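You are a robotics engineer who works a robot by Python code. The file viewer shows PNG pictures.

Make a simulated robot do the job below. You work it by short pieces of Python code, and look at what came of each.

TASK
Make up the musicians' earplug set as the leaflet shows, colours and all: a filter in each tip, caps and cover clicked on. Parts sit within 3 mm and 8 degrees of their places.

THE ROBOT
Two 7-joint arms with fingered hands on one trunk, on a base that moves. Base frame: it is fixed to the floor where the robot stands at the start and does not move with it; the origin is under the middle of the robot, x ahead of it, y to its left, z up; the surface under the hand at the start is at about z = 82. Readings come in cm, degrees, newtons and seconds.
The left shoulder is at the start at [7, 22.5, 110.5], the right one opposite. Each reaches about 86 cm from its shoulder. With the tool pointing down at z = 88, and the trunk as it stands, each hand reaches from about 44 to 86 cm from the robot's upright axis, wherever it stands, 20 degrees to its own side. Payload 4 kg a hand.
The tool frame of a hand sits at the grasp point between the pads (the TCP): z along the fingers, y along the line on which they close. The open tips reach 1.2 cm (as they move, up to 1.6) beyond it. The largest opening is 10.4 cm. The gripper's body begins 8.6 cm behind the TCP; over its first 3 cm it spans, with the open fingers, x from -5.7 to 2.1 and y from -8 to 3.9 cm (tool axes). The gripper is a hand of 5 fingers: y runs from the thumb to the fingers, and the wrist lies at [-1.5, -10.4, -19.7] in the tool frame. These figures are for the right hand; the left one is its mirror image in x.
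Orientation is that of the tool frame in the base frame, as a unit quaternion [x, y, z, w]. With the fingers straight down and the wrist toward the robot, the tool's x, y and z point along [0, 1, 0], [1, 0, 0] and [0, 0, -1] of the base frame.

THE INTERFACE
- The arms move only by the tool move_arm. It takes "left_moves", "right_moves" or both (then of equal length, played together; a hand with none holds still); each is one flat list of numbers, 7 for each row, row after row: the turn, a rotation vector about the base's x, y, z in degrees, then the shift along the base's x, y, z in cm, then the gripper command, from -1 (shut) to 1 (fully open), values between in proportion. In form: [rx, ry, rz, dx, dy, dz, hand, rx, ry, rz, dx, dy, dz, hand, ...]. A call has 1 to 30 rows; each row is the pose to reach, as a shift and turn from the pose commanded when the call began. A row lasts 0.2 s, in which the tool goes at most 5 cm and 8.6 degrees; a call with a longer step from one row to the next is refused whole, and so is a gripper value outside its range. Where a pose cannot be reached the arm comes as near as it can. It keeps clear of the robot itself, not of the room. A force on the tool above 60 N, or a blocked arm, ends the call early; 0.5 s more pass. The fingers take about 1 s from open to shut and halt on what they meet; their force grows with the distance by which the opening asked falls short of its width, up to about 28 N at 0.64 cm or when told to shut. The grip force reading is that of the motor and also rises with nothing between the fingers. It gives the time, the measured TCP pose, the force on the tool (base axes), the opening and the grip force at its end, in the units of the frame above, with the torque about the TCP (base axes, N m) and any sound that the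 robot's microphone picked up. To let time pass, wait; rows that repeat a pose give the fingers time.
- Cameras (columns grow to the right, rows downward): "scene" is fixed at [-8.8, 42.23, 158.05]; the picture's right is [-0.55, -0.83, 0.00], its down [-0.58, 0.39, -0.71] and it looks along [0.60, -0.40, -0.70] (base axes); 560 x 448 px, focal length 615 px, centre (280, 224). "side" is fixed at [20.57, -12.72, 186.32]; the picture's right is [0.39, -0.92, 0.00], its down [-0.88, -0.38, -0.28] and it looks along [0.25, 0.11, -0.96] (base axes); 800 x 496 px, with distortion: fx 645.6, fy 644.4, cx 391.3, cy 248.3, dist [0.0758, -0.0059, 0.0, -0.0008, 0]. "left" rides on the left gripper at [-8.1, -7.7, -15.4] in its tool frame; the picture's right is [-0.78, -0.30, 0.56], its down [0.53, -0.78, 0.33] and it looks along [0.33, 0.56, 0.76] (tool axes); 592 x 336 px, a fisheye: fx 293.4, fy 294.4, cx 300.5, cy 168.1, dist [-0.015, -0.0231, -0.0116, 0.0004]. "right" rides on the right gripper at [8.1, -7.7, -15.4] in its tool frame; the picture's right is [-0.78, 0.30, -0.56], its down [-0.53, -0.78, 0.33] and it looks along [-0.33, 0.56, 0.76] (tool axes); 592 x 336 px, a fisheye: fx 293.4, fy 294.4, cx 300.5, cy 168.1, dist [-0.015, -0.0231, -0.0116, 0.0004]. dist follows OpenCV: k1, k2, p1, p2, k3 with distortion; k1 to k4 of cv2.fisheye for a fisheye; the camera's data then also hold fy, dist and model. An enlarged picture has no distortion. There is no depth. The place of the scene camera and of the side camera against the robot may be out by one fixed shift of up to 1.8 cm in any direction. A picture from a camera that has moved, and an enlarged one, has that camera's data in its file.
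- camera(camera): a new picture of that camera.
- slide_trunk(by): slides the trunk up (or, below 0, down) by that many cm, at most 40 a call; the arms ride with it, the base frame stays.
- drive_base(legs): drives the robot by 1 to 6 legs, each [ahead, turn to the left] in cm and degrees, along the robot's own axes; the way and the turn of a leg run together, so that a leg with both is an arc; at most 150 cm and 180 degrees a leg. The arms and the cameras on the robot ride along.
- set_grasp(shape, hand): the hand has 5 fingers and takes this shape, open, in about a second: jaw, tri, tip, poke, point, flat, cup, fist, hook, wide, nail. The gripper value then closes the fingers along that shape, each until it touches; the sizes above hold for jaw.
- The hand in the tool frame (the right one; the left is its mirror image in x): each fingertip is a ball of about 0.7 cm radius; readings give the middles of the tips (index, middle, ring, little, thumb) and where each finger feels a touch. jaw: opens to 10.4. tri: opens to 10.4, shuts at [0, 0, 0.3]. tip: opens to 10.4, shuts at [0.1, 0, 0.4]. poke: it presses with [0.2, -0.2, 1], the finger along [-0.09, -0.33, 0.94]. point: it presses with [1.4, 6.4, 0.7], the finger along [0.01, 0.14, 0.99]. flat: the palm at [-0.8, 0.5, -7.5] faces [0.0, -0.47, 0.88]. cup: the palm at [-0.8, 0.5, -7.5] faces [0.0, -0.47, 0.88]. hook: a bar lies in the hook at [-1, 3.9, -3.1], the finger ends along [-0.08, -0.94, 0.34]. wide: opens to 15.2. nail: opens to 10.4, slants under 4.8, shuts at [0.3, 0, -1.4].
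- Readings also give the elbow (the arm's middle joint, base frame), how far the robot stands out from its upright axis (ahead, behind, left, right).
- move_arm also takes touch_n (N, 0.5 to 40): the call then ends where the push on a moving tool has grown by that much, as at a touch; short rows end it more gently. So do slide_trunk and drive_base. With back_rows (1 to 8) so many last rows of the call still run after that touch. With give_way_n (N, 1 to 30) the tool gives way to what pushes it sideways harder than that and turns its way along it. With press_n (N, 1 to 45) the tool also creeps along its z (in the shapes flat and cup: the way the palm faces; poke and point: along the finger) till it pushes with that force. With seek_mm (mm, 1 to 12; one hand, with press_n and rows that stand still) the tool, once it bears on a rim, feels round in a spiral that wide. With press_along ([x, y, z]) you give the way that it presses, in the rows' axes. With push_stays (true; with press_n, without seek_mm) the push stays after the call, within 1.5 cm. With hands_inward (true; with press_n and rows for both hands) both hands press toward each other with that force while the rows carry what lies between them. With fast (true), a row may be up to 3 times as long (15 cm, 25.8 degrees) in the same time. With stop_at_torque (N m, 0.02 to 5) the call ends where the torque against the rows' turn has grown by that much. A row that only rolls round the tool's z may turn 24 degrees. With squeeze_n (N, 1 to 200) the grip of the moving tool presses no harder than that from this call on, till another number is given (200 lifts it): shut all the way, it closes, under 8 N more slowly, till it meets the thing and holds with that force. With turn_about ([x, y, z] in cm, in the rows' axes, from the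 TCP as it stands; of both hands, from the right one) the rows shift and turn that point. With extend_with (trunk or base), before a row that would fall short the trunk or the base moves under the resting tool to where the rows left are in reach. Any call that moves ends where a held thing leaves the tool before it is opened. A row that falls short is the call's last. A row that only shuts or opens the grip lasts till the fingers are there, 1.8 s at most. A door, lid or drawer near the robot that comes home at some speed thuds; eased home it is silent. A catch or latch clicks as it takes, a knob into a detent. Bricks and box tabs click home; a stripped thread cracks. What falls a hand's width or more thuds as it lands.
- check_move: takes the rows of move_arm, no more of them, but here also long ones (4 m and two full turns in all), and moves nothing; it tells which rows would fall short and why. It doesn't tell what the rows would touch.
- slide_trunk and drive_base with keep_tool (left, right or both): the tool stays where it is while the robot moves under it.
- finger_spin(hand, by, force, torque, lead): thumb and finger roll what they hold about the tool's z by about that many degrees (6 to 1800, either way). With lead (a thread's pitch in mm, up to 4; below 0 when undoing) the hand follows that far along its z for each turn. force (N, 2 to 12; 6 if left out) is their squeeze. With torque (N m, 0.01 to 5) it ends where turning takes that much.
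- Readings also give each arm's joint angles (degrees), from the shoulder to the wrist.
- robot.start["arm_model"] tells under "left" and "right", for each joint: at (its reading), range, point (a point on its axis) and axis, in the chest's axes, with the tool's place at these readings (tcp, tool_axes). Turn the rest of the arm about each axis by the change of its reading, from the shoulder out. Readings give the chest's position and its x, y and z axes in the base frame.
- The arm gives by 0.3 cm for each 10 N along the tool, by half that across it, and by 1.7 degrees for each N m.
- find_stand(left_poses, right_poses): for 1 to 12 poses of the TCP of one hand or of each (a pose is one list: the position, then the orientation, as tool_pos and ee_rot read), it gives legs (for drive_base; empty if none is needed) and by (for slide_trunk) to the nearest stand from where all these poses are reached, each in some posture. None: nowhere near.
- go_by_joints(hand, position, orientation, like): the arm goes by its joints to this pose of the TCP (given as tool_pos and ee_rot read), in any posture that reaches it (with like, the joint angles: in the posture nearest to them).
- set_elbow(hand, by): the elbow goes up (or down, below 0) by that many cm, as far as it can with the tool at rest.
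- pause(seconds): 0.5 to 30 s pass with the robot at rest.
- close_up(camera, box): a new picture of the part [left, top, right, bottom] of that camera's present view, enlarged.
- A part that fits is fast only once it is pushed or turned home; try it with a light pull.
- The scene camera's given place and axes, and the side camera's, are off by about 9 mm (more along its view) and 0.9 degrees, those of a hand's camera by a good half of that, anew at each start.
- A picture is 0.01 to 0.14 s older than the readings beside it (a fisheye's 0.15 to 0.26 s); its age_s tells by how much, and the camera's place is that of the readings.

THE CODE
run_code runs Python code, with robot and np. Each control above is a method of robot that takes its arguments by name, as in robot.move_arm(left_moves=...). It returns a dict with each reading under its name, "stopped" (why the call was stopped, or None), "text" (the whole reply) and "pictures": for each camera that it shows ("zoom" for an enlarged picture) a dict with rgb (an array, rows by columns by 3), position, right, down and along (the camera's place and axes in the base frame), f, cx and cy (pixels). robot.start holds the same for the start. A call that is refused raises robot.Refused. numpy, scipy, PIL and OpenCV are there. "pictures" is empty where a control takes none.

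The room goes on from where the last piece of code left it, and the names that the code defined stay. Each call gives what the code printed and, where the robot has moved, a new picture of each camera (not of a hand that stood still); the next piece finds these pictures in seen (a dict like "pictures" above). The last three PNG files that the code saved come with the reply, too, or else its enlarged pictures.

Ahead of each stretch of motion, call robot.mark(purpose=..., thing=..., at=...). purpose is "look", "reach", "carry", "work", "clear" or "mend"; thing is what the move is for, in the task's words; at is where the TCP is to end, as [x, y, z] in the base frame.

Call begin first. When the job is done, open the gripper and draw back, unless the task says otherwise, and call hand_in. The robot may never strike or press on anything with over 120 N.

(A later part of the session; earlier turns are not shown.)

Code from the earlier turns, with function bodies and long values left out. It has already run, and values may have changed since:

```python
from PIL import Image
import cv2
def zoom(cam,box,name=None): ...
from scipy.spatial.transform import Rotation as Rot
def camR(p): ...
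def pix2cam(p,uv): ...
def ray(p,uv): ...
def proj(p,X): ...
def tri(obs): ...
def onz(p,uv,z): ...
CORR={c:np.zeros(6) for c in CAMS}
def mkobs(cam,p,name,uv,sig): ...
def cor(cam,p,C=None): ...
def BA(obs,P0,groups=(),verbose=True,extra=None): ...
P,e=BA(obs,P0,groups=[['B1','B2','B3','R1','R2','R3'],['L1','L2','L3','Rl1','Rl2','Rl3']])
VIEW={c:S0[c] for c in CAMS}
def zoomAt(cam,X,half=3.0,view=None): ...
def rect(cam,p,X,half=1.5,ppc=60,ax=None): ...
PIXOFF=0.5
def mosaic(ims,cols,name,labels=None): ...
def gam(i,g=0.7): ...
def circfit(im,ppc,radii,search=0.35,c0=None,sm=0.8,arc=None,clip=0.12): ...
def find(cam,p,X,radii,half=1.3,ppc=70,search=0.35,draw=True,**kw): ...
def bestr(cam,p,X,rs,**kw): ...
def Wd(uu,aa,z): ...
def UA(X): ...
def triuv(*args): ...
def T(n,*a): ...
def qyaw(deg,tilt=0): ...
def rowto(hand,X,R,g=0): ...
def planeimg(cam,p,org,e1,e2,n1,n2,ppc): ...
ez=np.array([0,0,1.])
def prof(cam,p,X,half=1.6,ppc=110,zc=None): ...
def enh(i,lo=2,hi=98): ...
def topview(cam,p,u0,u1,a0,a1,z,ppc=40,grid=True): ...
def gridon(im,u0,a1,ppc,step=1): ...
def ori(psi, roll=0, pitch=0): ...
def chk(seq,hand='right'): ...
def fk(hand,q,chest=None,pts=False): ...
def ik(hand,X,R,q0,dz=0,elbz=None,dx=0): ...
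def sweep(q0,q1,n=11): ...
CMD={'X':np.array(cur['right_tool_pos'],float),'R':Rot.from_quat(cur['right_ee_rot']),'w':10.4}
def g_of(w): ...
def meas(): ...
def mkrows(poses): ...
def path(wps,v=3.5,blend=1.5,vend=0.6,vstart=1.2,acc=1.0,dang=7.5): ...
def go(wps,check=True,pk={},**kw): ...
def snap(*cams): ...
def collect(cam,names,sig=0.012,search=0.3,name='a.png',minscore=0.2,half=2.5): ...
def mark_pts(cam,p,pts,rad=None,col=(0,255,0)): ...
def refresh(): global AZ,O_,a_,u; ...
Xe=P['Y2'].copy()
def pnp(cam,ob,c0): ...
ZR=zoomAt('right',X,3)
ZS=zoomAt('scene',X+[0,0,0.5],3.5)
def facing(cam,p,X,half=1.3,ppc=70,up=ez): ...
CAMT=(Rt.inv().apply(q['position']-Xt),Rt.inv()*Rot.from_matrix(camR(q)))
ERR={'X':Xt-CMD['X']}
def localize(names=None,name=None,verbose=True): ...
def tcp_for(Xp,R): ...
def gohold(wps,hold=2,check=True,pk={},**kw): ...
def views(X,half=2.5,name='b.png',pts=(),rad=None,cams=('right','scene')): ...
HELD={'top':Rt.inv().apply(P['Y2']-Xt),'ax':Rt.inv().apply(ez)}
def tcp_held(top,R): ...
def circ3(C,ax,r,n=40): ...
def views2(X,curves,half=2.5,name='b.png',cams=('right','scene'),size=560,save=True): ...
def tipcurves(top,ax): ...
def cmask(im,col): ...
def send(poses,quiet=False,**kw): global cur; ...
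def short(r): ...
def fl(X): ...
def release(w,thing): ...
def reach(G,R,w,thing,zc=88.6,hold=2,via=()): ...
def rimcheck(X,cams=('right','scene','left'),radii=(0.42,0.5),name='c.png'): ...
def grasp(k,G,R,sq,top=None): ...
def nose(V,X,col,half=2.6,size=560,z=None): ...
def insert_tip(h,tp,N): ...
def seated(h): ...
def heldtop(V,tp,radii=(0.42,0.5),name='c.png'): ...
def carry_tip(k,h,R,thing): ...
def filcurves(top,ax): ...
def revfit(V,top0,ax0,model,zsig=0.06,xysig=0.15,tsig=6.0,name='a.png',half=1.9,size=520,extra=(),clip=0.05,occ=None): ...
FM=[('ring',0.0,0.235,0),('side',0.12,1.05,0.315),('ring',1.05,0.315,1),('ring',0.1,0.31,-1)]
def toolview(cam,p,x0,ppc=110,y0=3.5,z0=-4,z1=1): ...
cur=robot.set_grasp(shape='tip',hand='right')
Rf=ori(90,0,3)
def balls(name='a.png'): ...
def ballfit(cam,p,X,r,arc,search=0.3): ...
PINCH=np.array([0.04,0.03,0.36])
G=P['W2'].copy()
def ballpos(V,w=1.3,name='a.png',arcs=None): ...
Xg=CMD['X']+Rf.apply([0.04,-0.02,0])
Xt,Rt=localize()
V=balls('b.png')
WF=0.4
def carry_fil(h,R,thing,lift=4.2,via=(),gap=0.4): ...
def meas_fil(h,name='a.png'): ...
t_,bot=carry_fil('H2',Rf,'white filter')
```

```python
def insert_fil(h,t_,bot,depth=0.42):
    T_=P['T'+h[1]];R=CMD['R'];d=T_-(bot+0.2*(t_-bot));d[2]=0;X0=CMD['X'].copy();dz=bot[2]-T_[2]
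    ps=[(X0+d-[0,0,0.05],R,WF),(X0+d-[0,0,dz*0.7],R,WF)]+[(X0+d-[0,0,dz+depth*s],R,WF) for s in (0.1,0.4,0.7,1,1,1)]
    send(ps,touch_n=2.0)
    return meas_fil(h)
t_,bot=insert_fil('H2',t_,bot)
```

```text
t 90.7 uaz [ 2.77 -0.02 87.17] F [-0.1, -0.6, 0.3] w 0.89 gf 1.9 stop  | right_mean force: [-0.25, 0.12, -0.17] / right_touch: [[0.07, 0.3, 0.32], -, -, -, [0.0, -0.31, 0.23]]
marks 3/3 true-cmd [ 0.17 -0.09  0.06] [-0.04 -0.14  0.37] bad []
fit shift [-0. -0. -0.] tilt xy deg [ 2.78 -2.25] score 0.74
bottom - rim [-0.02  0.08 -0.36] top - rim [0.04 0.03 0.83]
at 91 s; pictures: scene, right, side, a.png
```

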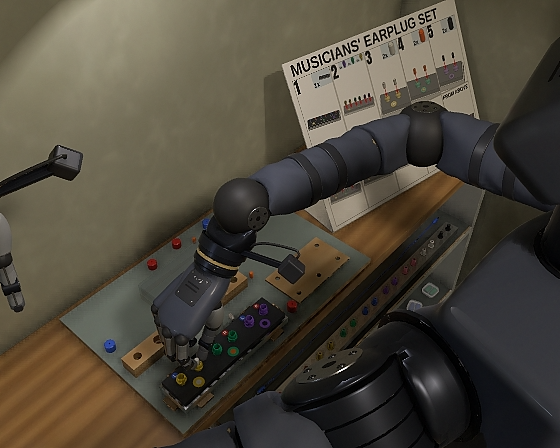

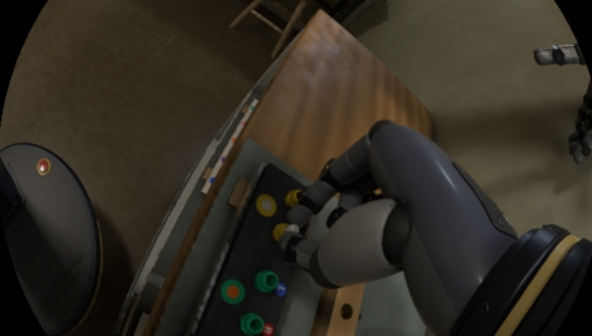

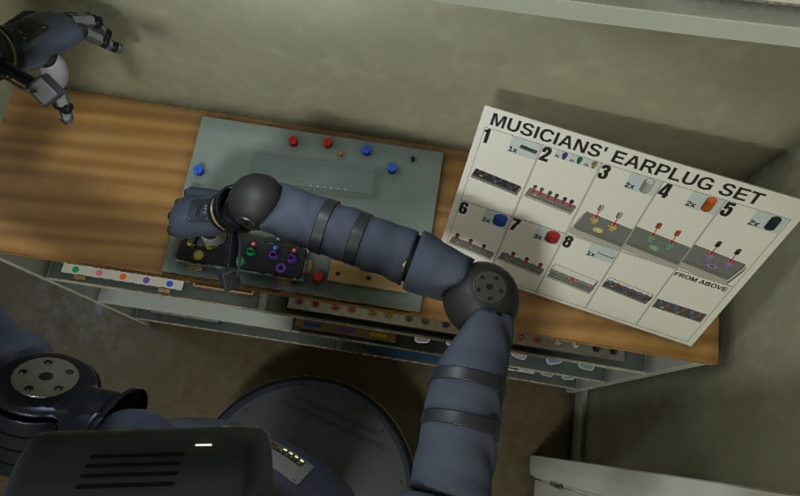

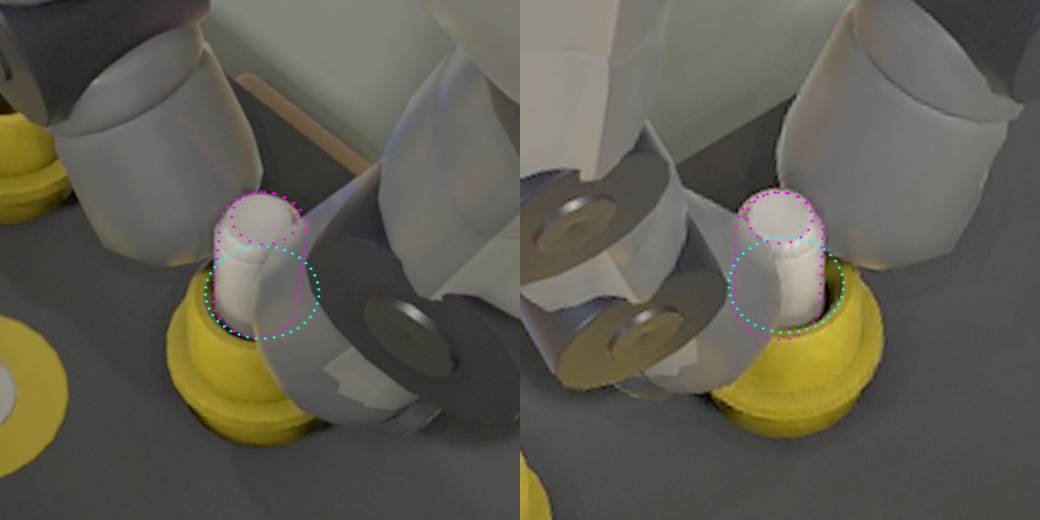

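```python
release(1.3,'white filter')
Rn=ori(88,-8,0)
X1=Wd(13.2,4.3,88.4)-ERR['X']
robot.mark(purpose='mend',thing='white filter',at=fl(X1-[0,0,5.9]))
gohold([(CMD['X']+[0,0,1.8],CMD['R'],1.3,1.5),(X1,Rn,1.3)],hold=1,pk=dict(vstart=0.6,vend=0.5,acc=0.7,blend=0.8))
cur=robot.set_grasp(shape='nail',hand='right');CMD['w']=10.4
Xt,Rt=localize()
def filcheck(h,name='a.png',cams=('right','scene','left')):
    T_=P['T'+h[1]];V={}
    for c in cams:
        q=cor(c,VIEW[c]);uv=proj(q,T_)[0];H,W=VIEW[c]['rgb'].shape[:2]
        if 10<uv[0]<W-10 and 10<uv[1]<H-10: V[c]=zoomAt(c,T_,2.5)
    t,ax=revfit(V,T_+0.4*ez,ez.copy(),[('ring',0.0,0.235,0),('side',0.12,0.35,0.315),('ring',0.1,0.31,-1)],zsig=0.2,name=name,half=1.4,size=360,extra=[circ3(T_,ez,0.5)])
    print(h,'filter top - rim',t-T_);return t
filcheck('H2')
ims=[]
for c in ('right','scene','left'):
    p=zoomAt(c,Wd(13,4,83.33),3);ims.append(gridon(gam(topview(c,p,11,15.5,2,6,83.33,100)),11,6,100,0.5))
mosaic(ims,3,'b.png')
for psi,ro in ((130,65),(125,68),(135,60)):
    Rp=ori(psi,ro);Xp=P['T1']+[0,0,0.6]-Rp.apply([0.3,0,-0.9])
    print(psi,ro,chk([(Xp+[0,0,3],ori((psi+88)/2,ro/2)),(Xp+[0,0,2],Rp),(Xp,Rp)])[:300])
```

```text
t 93.8 uaz [13.04  4.22 88.41] F [-0.5, 0.1, -0.3] w 1.08 gf 0.1 stop  | 
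marks 10/10 true-cmd [ 0.04 -0.06  0.11] [-0.22  0.03  0.01] bad []
fit shift [ 0.05 -0.05  0.01] tilt xy deg [ 0.42 -5.91] score 0.88
H2 filter top - rim [ 0.05 -0.05  0.41]
130 65 every row is in reach
125 68 every row is in reach
135 60 every row is in reach
at 95 s; pictures: scene, right, side, a.png, b.png
```

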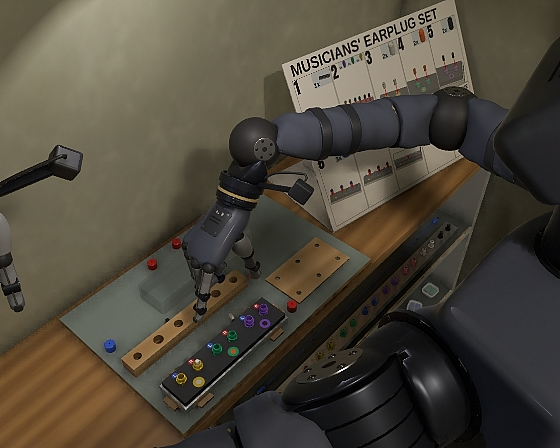

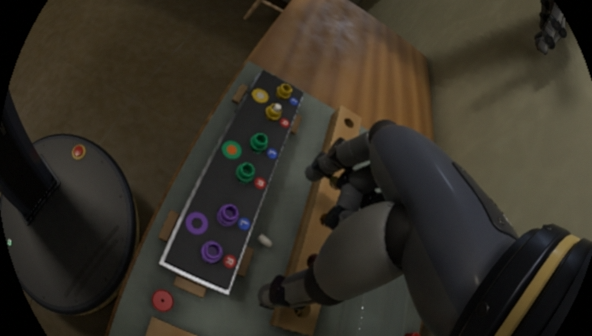

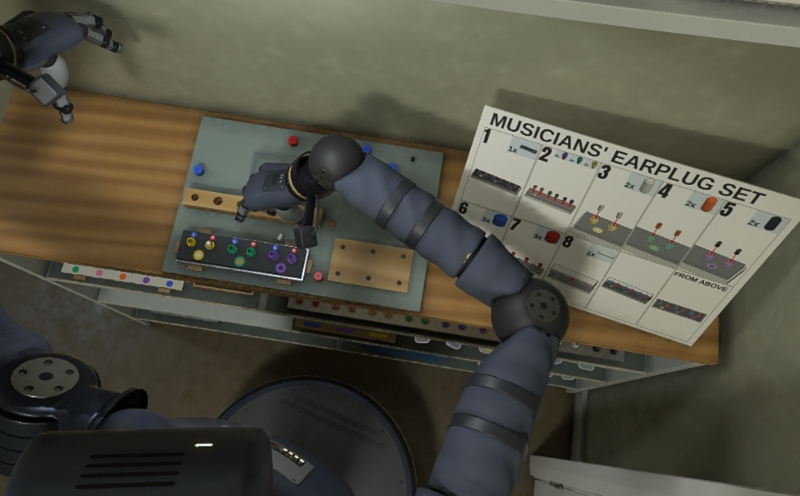

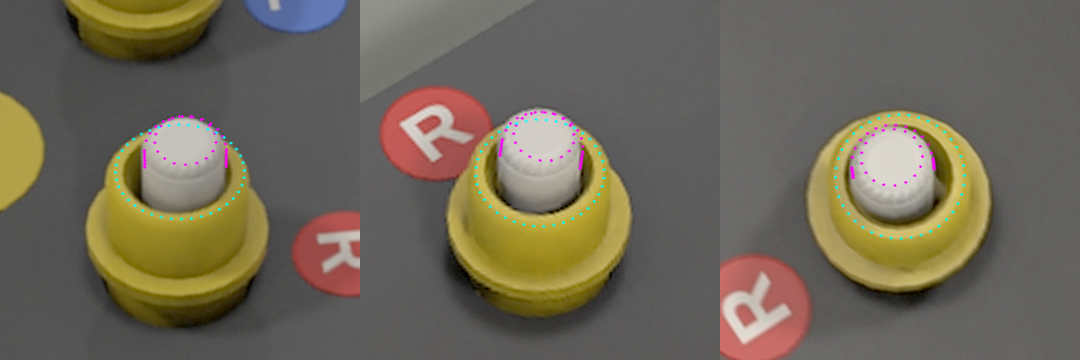

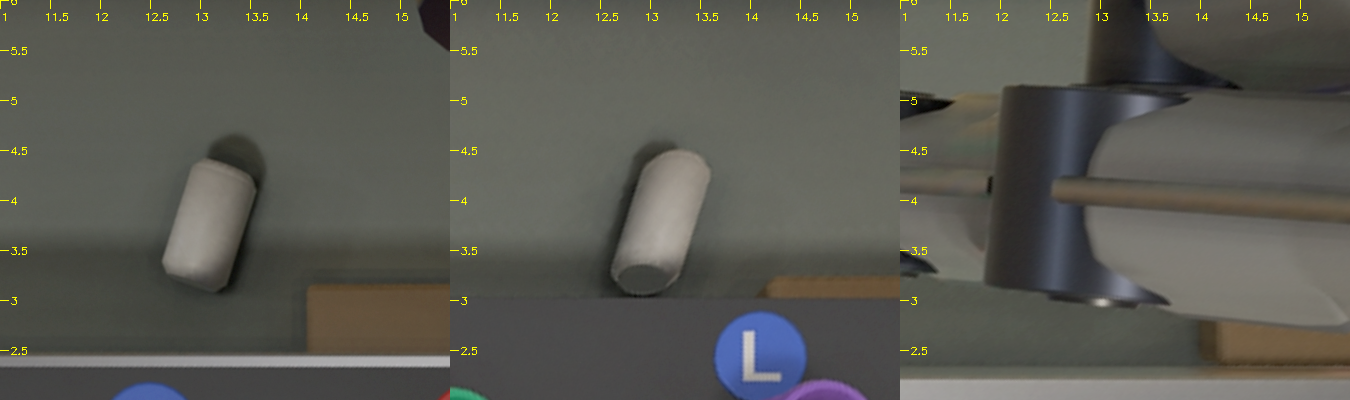

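```python
Xc=Xt+Rt.apply([-1,0.8,-3.6])
pa=zoomAt('right',Xc,3.5);ims=[]
ZS42=ZS
def gridpic(cam,p,Xt,Rt,pts):
    im=gam(p['rgb'],0.5).copy();q=cor(cam,p)
    for f,col in pts:
        uv=proj(q,Xt+Rt.apply(f))[0]-PIXOFF;cv2.circle(im,(int(uv[0]),int(uv[1])),2,col,-1)
    return im
Image.fromarray(gam(pa['rgb'],0.5)).save('a.png')
Image.fromarray(gam(ZS['rgb'],0.5)).save('b.png')
Image.fromarray(gam(ZR['rgb'],0.5)).save('c.png')
```

```text
at 95 s; pictures: a.png, b.png, c.png
```

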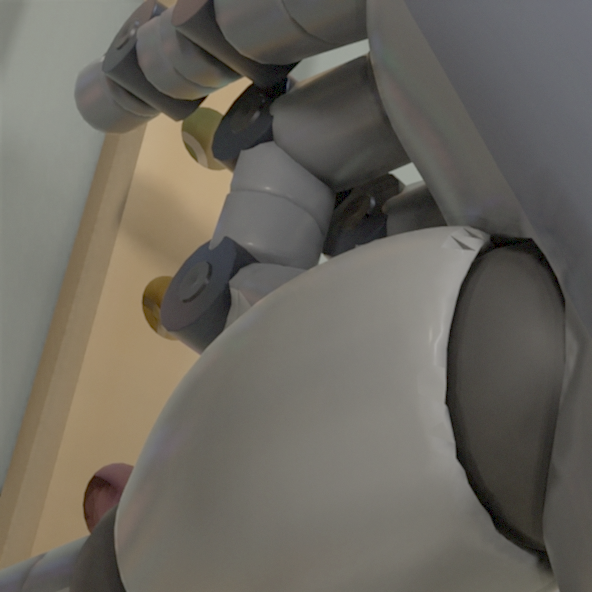

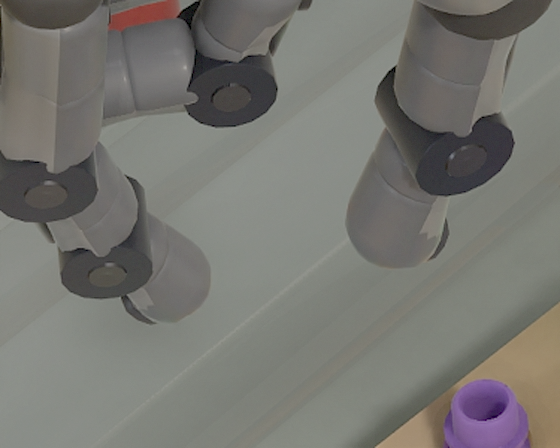

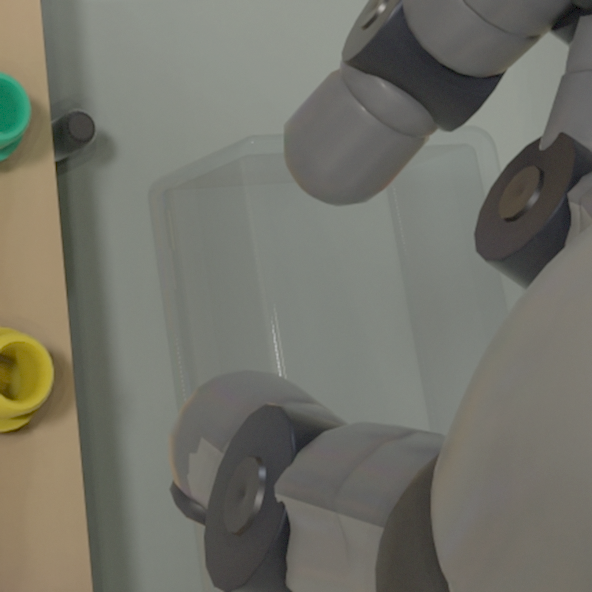

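```python
R60=ori(60);X60=Xe+R60.apply([-0.09,0.02,-0.01])
def tool_ray_right(p,uv): return CAMT[0],CAMT[1].apply(pix2cam(p,uv)[0])
def tool_ray(cam,p,uv,Xt,Rt):
    q=cor(cam,p);return Rt.inv().apply(q['position']-Xt),Rt.inv().apply(ray(q,uv)[0])
for nm,a,b in (('mid DIP',(231,97),(521,194)),('idx DIP',(106,275),(374,12)),('thumb IP',(467,160),(244,495))):
    print(nm,tri([tool_ray('scene',ZS,a,X60,R60),tool_ray_right(ZR,b)]))
for nm,uv in (('mid DIP',(196,281)),('mid PIP',(256,116)),('ring PIP',(358,208))):
    o,d=tool_ray_right(pa,uv)
    print(nm,[np.round(o+d*(x-o[0])/d[0],2) for x in (-0.2,-0.6,-1.0,-2,-2.5)])
```

```text
mid DIP (array([-0.21,  0.4 , -3.08]), [0.0005626149906205682, 0.0005626149906250379])
idx DIP (array([ 0.75,  2.76, -0.84]), [0.014167066327021525, 0.014167066327011816])
thumb IP (array([ 0.87, -2.93, -1.68]), [0.00643769983436365, 0.006437699834365385])
mid DIP [array([-0.2,  0.4, -3.1]), array([-0.6 ,  0.77, -2.51]), array([-1.  ,  1.15, -1.92]), array([-2.  ,  2.07, -0.44]), array([-2.5 ,  2.54,  0.3 ])]
mid PIP [array([-0.2 ,  2.9 , -3.49]), array([-0.6 ,  3.39, -2.92]), array([-1.  ,  3.88, -2.34]), array([-2.  ,  5.11, -0.91]), array([-2.5 ,  5.72, -0.19])]
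ring PIP [array([-0.2 ,  0.66, -5.85]), array([-0.6 ,  1.04, -5.39]), array([-1.  ,  1.43, -4.93]), array([-2.  ,  2.38, -3.78]), array([-2.5 ,  2.86, -3.2 ])]
at 95 s; pictures: none, as the robot has not moved
```

```python
Rn=ori(82,3,0);NP=np.array([0.28,0.0,-1.35]);MAT=83.02
G=Wd(13.17,4.0,MAT+0.8+0.35)
Xg=G-Rn.apply(NP)-ERR['X']
robot.mark(purpose='mend',thing='white filter',at=fl(Xg))
Xa=Xg+[0,0,2.6]
ps=path([(Xa,Rn,1.5)],vstart=0.5,vend=0.5,acc=0.3,v=0.6)
ps=[(x,r_,1.5) for x,r_,w in ps];ps+=[(Xa,Rn,1.5)]*max(0,8-len(ps))
send(ps)
gohold([(Xg+[0,0,0.9],Rn,1.5),(Xg,Rn,1.5)],hold=3,pk=dict(vstart=0.4,vend=0.25,acc=0.3,v=0.6),touch_n=3)
Xt,Rt=localize();print('pinch - target',Rt.inv().apply(Xt+Rt.apply(NP)-G),cur['right_fingertips'])
V=balls('a.png')
```

```text
t 96.8 uaz [13.25  4.4  85.31] F [-0.8, -0.4, -0.6] w 1.98 gf 0.1 stop  | right_mean force: [-0.01, 0.13, -0.05]
t 98.7 uaz [13.13  4.29 82.7 ] F [0.0, 0.3, 0.6] w 1.58 gf 0.1 stop  | right_mean force: [-0.46, -0.12, 1.16] / right_touch: [-, [-1.52, 3.3, -2.33], -, -, -]
marks 10/10 true-cmd [ 0.07 -0.14  0.09] [-0.16  0.14  0.22] bad []
pinch - target [-0.03 -0.08  0.02] [[0.29, 1.52, -1.36], [-0.85, -0.34, -4.71], [-2.53, -0.69, -5.46], [-3.58, -0.78, -6.09], [0.19, -1.63, -1.52]]
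at 99 s; pictures: scene, right, side, a.png
```

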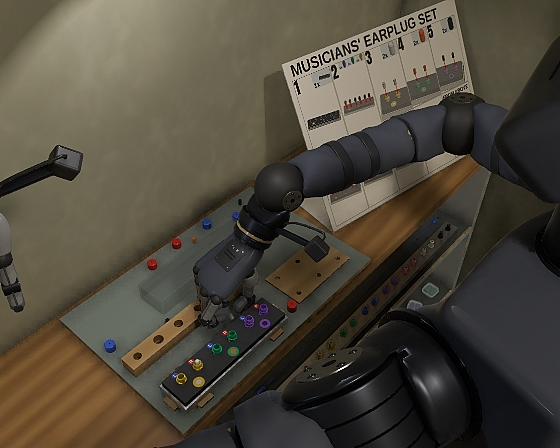

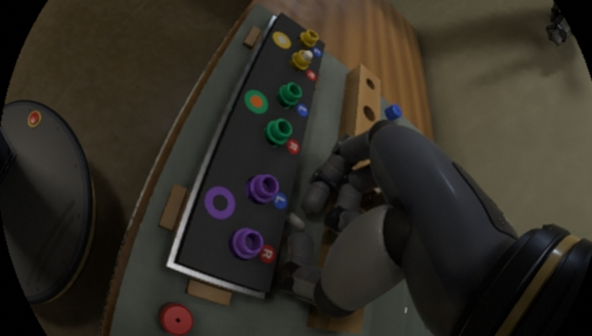

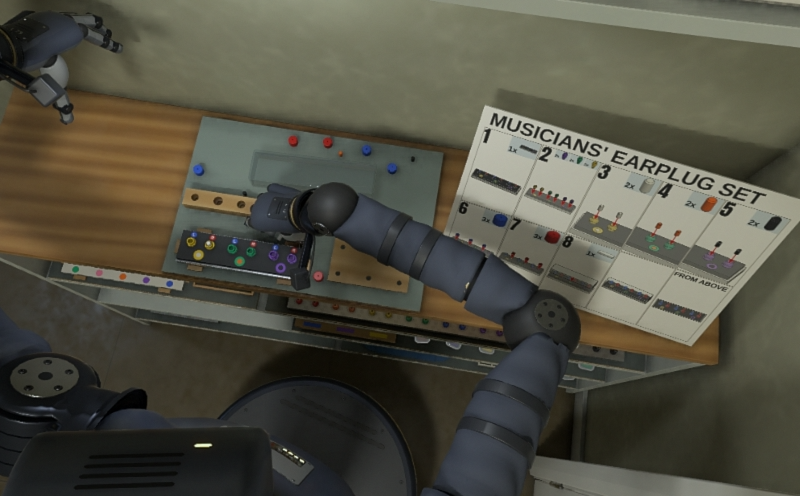

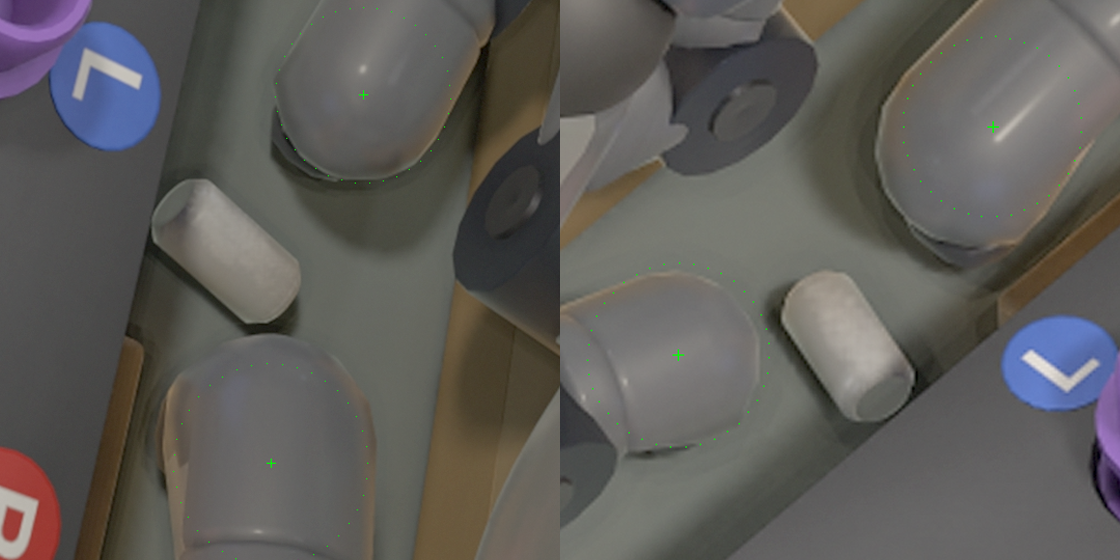

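```python
Rn=ori(85,5,2);NP=np.array([0.28,0.03,-1.35])
G=Wd(13.16,3.98,MAT+0.8+0.12)
Xg=G-Rn.apply(NP)-ERR['X']
send([((CMD['X']+Xg)/2+[0,0,0.1],Rn,1.5),(Xg,Rn,1.5),(Xg,Rn,1.5)])
Xt,Rt=localize();print('pinch - target',Rt.inv().apply(Xt+Rt.apply(NP)-G))
d=G-(Xt+Rt.apply(NP));d[2]=0
Xg=CMD['X']+d
send([(Xg,Rn,1.5)]*4,press_n=3)
Xt,Rt=localize();print('pinch - target',Rt.inv().apply(Xt+Rt.apply(NP)-G),cur['right_fingertips'])
V=balls('a.png')
```

```text
t 99.4 uaz [13.14  4.45 82.39] F [0.7, -0.5, 0.5] w 1.58 gf 0.0 stop  | 
marks 10/11 true-cmd [ 0.13 -0.14  0.08] [-0.04 -0.01  0.15] bad [('B1', 0.05)]
pinch - target [-0.06 -0.02  0.01]
t 100.3 uaz [12.92  4.42 82.32] F [0.4, 0.6, 3.6] w 1.6 gf 0.1 stop  | right_mean force: [0.14, 0.26, 1.95] / right_touch: [[0.74, 0.96, -0.78], -, -, -, [0.33, -1.66, -0.82]]
marks 10/11 true-cmd [ 0.02 -0.12  0.05] [0.1  0.05 0.26] bad [('B1', 0.05)]
pinch - target [0.   0.13 0.25] [[0.29, 1.52, -1.36], [-0.85, -0.34, -4.71], [-2.53, -0.69, -5.46], [-3.58, -0.78, -6.09], [0.23, -1.47, -1.45]]
at 100 s; pictures: scene, right, side, a.png
```

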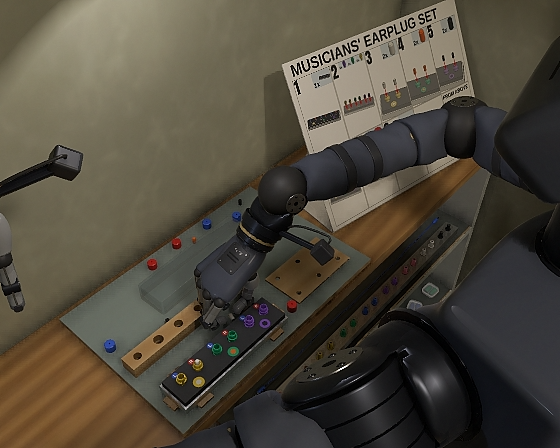

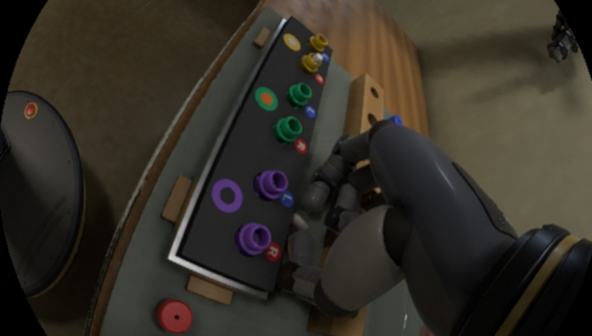

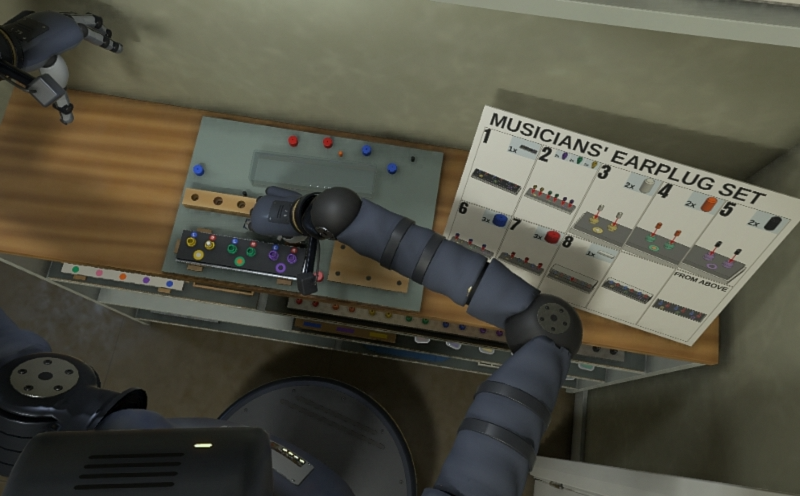

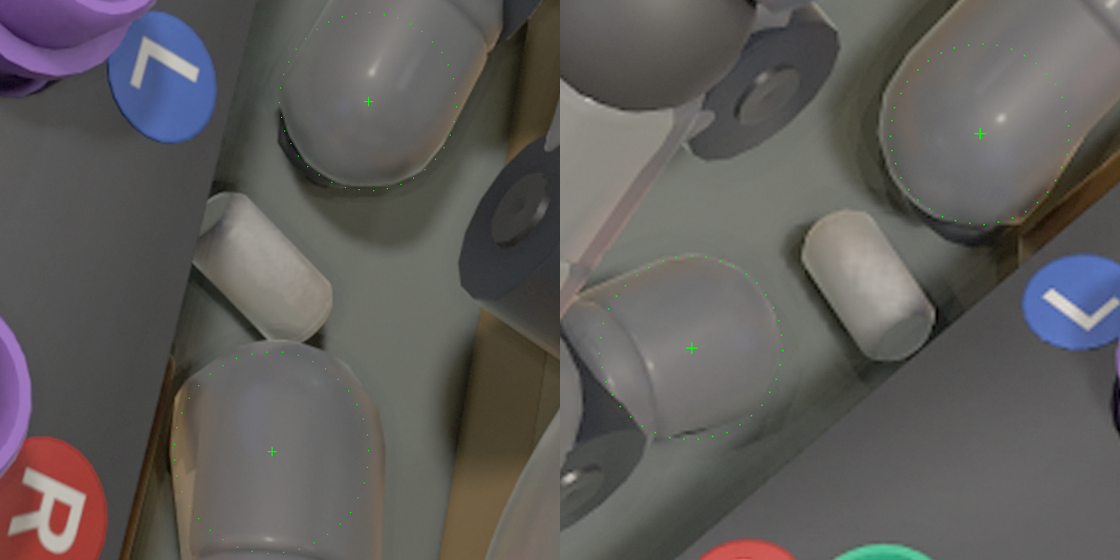

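```python
Xg=CMD['X'].copy()
send([(Xg,Rn,0)]*3,press_n=3,squeeze_n=5);print(cur['right_fingertips'])
X0=CMD['X'].copy()
Xt,Rt=localize();V=balls('a.png')
```

```text
t 101.4 uaz [12.89  4.33 82.34] F [0.0, 0.4, 4.8] w 0.43 gf 5.1 stop  | right_mean force: [0.1, 0.87, 3.29] / right_touch: [[0.71, 0.73, -0.79], -, -, -, [0.32, -0.88, -1.0]]
[[0.42, 0.57, -1.44], [-0.93, -0.44, -4.8], [-2.53, -0.69, -5.46], [-3.72, -0.81, -6.28], [0.25, -1.2, -1.47]]
marks 10/11 true-cmd [ 0.08 -0.07  0.06] [0.12 0.03 0.25] bad [('B1', 0.05)]
at 101 s; pictures: scene, right, side, a.png
```

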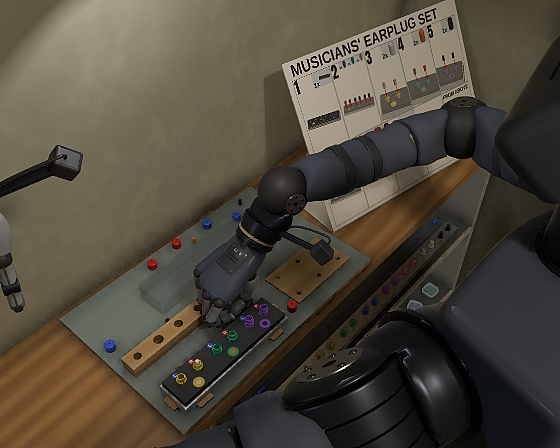

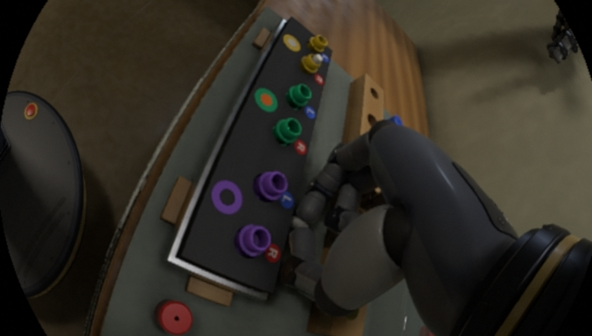

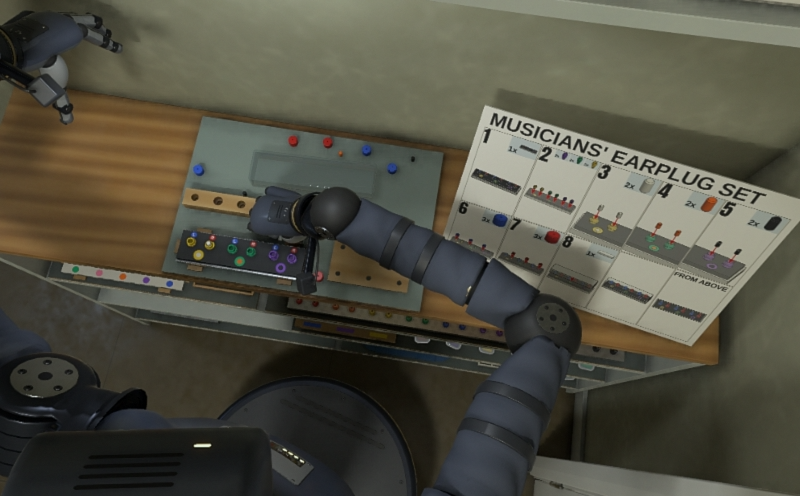

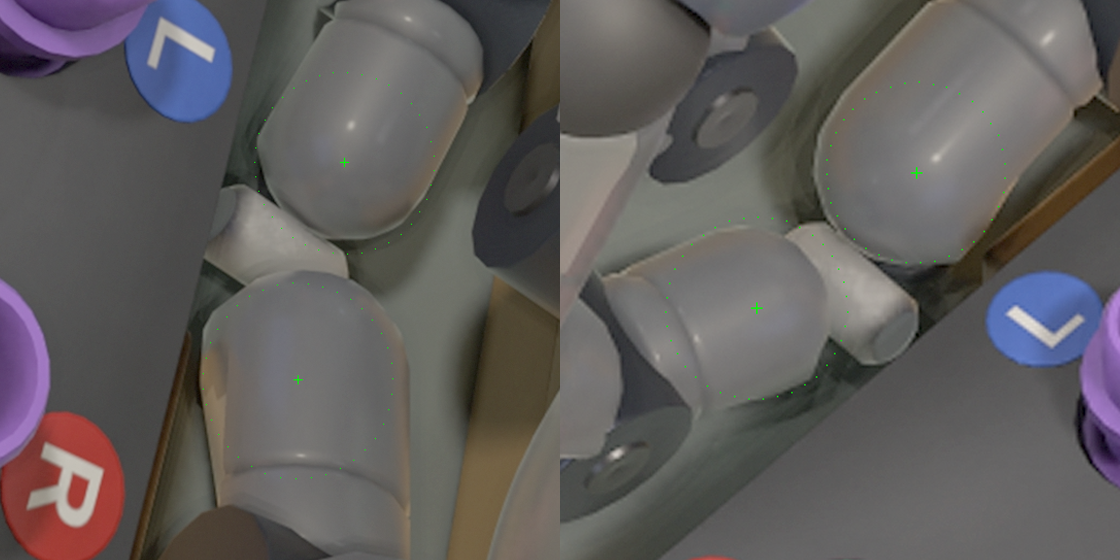

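```python
X0=CMD['X'].copy()
robot.mark(purpose='carry',thing='white filter',at=fl(P['T1']+[0,0,0.6]))
send([(X0+[0,0,z],Rn,0) for z in (0.5,1.3,2.1,2.9,3.7,4.4,4.8,4.8,4.8)]);print(cur['right_fingertips'])
Xt,Rt=localize();V=balls('a.png')
```

```text
t 103.4 uaz [13.06  4.31 86.83] F [-0.2, -0.1, 0.1] w 0.1 gf 5.4 stop  | right_mean force: [-0.06, -0.29, -0.07] / right_touch: [[0.29, 0.03, -0.98], -, -, -, [0.31, -0.46, -1.06]]
[[0.5, 0.59, -1.47], [-0.93, -0.25, -5.75], [-2.53, -0.54, -6.46], [-3.64, -0.56, -6.89], [0.36, -0.97, -1.53]]
marks 7/7 true-cmd [ 0.11 -0.21 -0.24] [ 0.07 -0.01  0.23] bad []
at 103 s; pictures: scene, right, side, a.png
```

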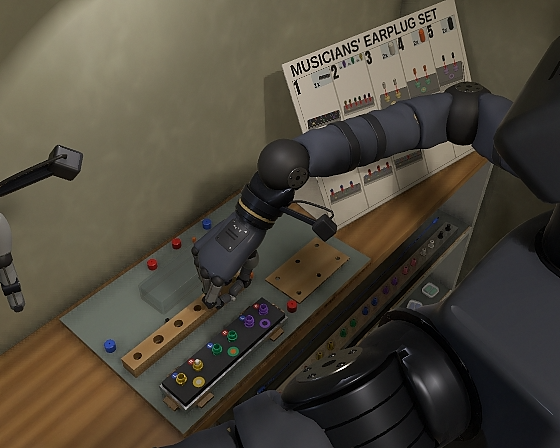

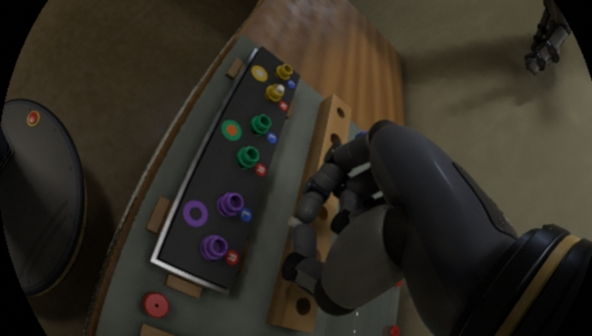

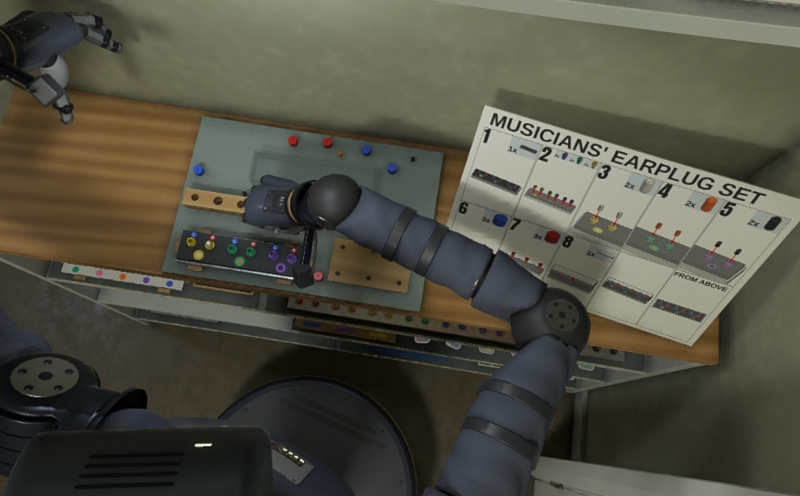

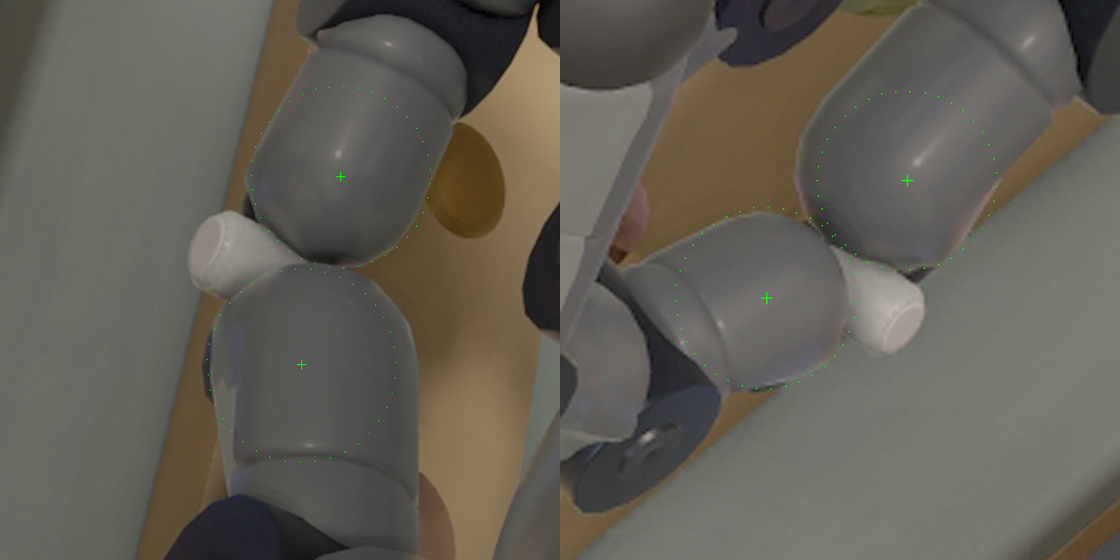

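```python
def freefit(V,e0,ax0,model,name='a.png',**kw):
    """revfit in a frame whose z is the part's axis"""
    ax0=np.asarray(ax0,float);ax0/=np.linalg.norm(ax0)
    Q=Rot.align_vectors([ez],[ax0])[0]
    V2={}
    for c,p in V.items():
        q=cor(c,p);p2=dict(q);p2['position']=Q.apply(q['position'])
        for k in ('right','down','along'): p2[k]=Q.apply(q[k])
        V2[c]=p2
    keep={c:CORR[c].copy() for c in V}
    for c in V: CORR[c]=np.zeros(6)
    try: t,ax=revfit(V2,Q.apply(e0),ez.copy(),model,name=name,**kw)
    finally: CORR.update(keep)
    return Q.inv().apply(t),Q.inv().apply(ax)
Xm=(Xt+Rt.apply(np.array(cur['right_fingertips'])[[0,4]].mean(0)))-[0,0,0.5]
def viewray(c,p,X,half,px):
    uv=proj(cor(c,p),X)[0];s=p['f']*half/np.linalg.norm(X-p['position']);q=cor(c,p)
    return q['position'],ray(q,uv-s+np.array(px)*s/280)[0]
E,e=tri([viewray('right',V['right'],Xm,2.2,(208,244)),viewray('scene',V['scene'],Xm,2.2,(903-560,326))]);print(Rt.inv().apply(E-Xt),e)
EM=[('ring',0.0,0.235,0),('side',0.12,0.5,0.315),('ring',0.1,0.31,-1)]
for up in (0.2,0.5):
    t,ax=freefit(V,E,Rt.apply([1,0,-up]),EM,name='a.png',tsig=20,zsig=0.1,half=1.5)
    print('end',Rt.inv().apply(t-Xt),'axis',Rt.inv().apply(ax))
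```

```text
[ 1.16 -0.27 -1.04] [0.014511940171856915, 0.01451194017186075]
fit shift [-0.01 -0.    0.01] tilt xy deg [-2.29 -4.54] score 0.69
end [ 1.18 -0.27 -1.03] axis [ 0.99 -0.07 -0.15]
fit shift [0.01 0.01 0.02] tilt xy deg [-14.19  -4.47] score 0.68
end [ 1.18 -0.26 -1.06] axis [ 0.98 -0.04 -0.2 ]
at 103 s; pictures: a.png
```

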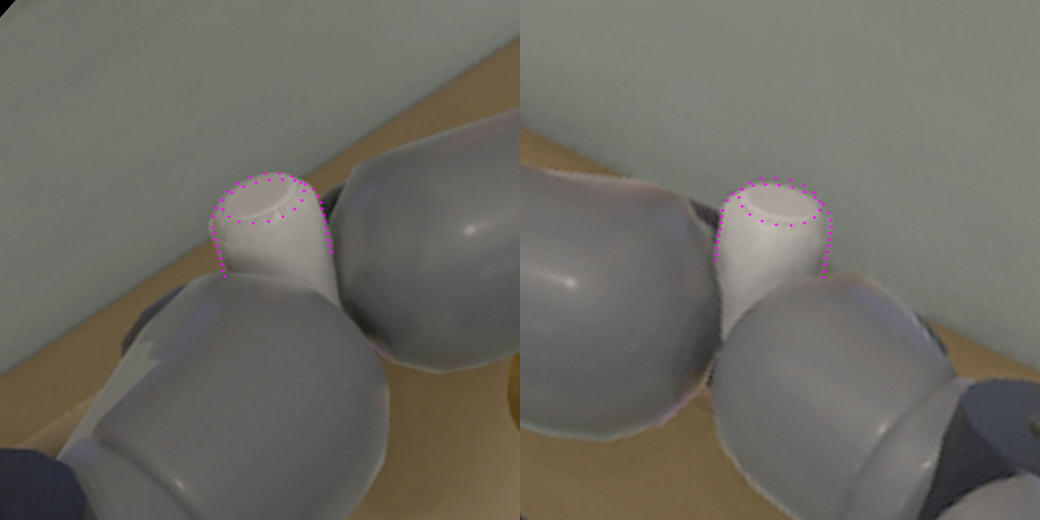

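```python
HELD['end']=np.array([1.18,-0.265,-1.045]);HELD['d']=np.array([0.982,-0.055,-0.18]);HELD['d']/=np.linalg.norm(HELD['d'])
def pose_end(Xe_,R): return np.asarray(Xe_)-R.apply(HELD['end'])-ERR['X']
for psi,ro in ((80,95),(80,85),(80,75),(85,90),(100,90),(110,90),(131,75),(131,85)):
    Rp=ori(psi,ro);Xp=pose_end(P['T1'],Rp)
    seq=[(CMD['X']+(Xp+[0,0,3]-CMD['X'])*s,ori(85+(psi-85)*s,5+(ro-5)*s)) for s in (0.25,0.5,0.75,1)]+[(Xp,Rp)]
    print(psi,ro,'tilt %.0f'%np.degrees(np.arccos(-Rp.apply(HELD['d'])[2])),chk(seq)[:420])
```

```text
80 95 tilt 6 right hand would fall short: row 4, 5 (row 4: the arm would meet the robot's body; short by 2.4 cm and 16.0 degrees; the last pose is in reach with the trunk moved by -50.0 cm; with extend_with the robot looks for a place from which the rows are in reach)
80 85 tilt 16 right hand would fall short: row 4, 5 (row 4: the arm would meet the robot's body; short by 1.5 cm and 8.0 degrees; the last pose is in reach with the trunk moved by -45.0 cm; with extend_with the robot looks for a place from which the rows are in reach)
80 75 tilt 26 every row is in reach
85 90 tilt 11 right hand would fall short: row 4, 5 (row 4: the arm would meet the robot's body; short by 1.0 cm and 6.0 degrees; another posture of the arm reaches the last pose; with extend_with the robot looks for a place from which the rows are in reach)
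100 90 tilt 11 every row is in reach
110 90 tilt 11 every row is in reach
131 75 tilt 26 every row is in reach
131 85 tilt 16 every row is in reach
at 103 s; pictures: scene, side
```

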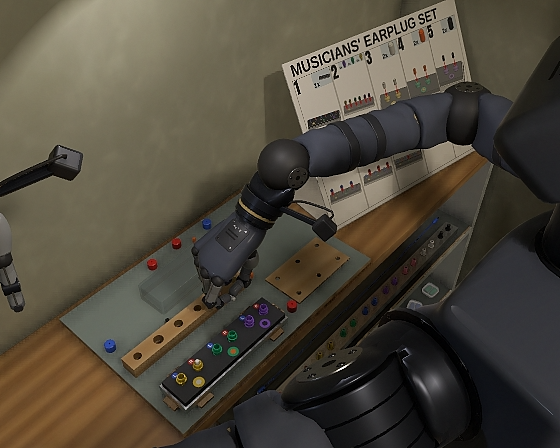

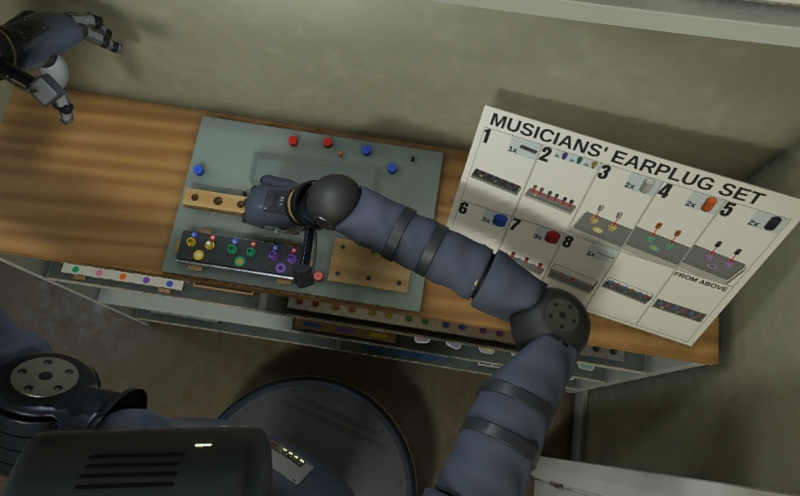

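```python
Xc=Xt+Rt.apply([0.5,-2.8,-2])
pa=zoomAt('right',Xc,3.5);pb=zoomAt('scene',Xc,4.5)
Image.fromarray(gam(pa['rgb'],0.5)).save('a.png');Image.fromarray(gam(pb['rgb'],0.5)).save('b.png')
for psi,ro in ((84,82),(86,85),(88,86),(90,88),(92,90)):
    Rp=ori(psi,ro);Xp=pose_end(P['T1'],Rp)
    seq=[(CMD['X']+(Xp+[0,0,3]-CMD['X'])*s,ori(85+(psi-85)*s,5+(ro-5)*s)) for s in (0.25,0.5,0.75,1)]+[(Xp,Rp)]
    print(psi,ro,'tilt %.0f'%np.degrees(np.arccos(-Rp.apply(HELD['d'])[2])),chk(seq)[:160])
```

```text
84 82 tilt 19 right hand would fall short: row 4, 5 (row 4: the arm would meet the robot's body; short by 0.4 cm and 2.0 degrees; the last pose is in reach with the trunk mov
86 85 tilt 16 right hand would fall short: row 5 (row 5: the arm would meet the robot's body; short by 2.3 cm and 1.0 degrees; another posture of the arm reaches the last pos
88 86 tilt 15 every row is in reach
90 88 tilt 13 every row is in reach
92 90 tilt 11 every row is in reach
at 103 s; pictures: scene, side, a.png, b.png
```

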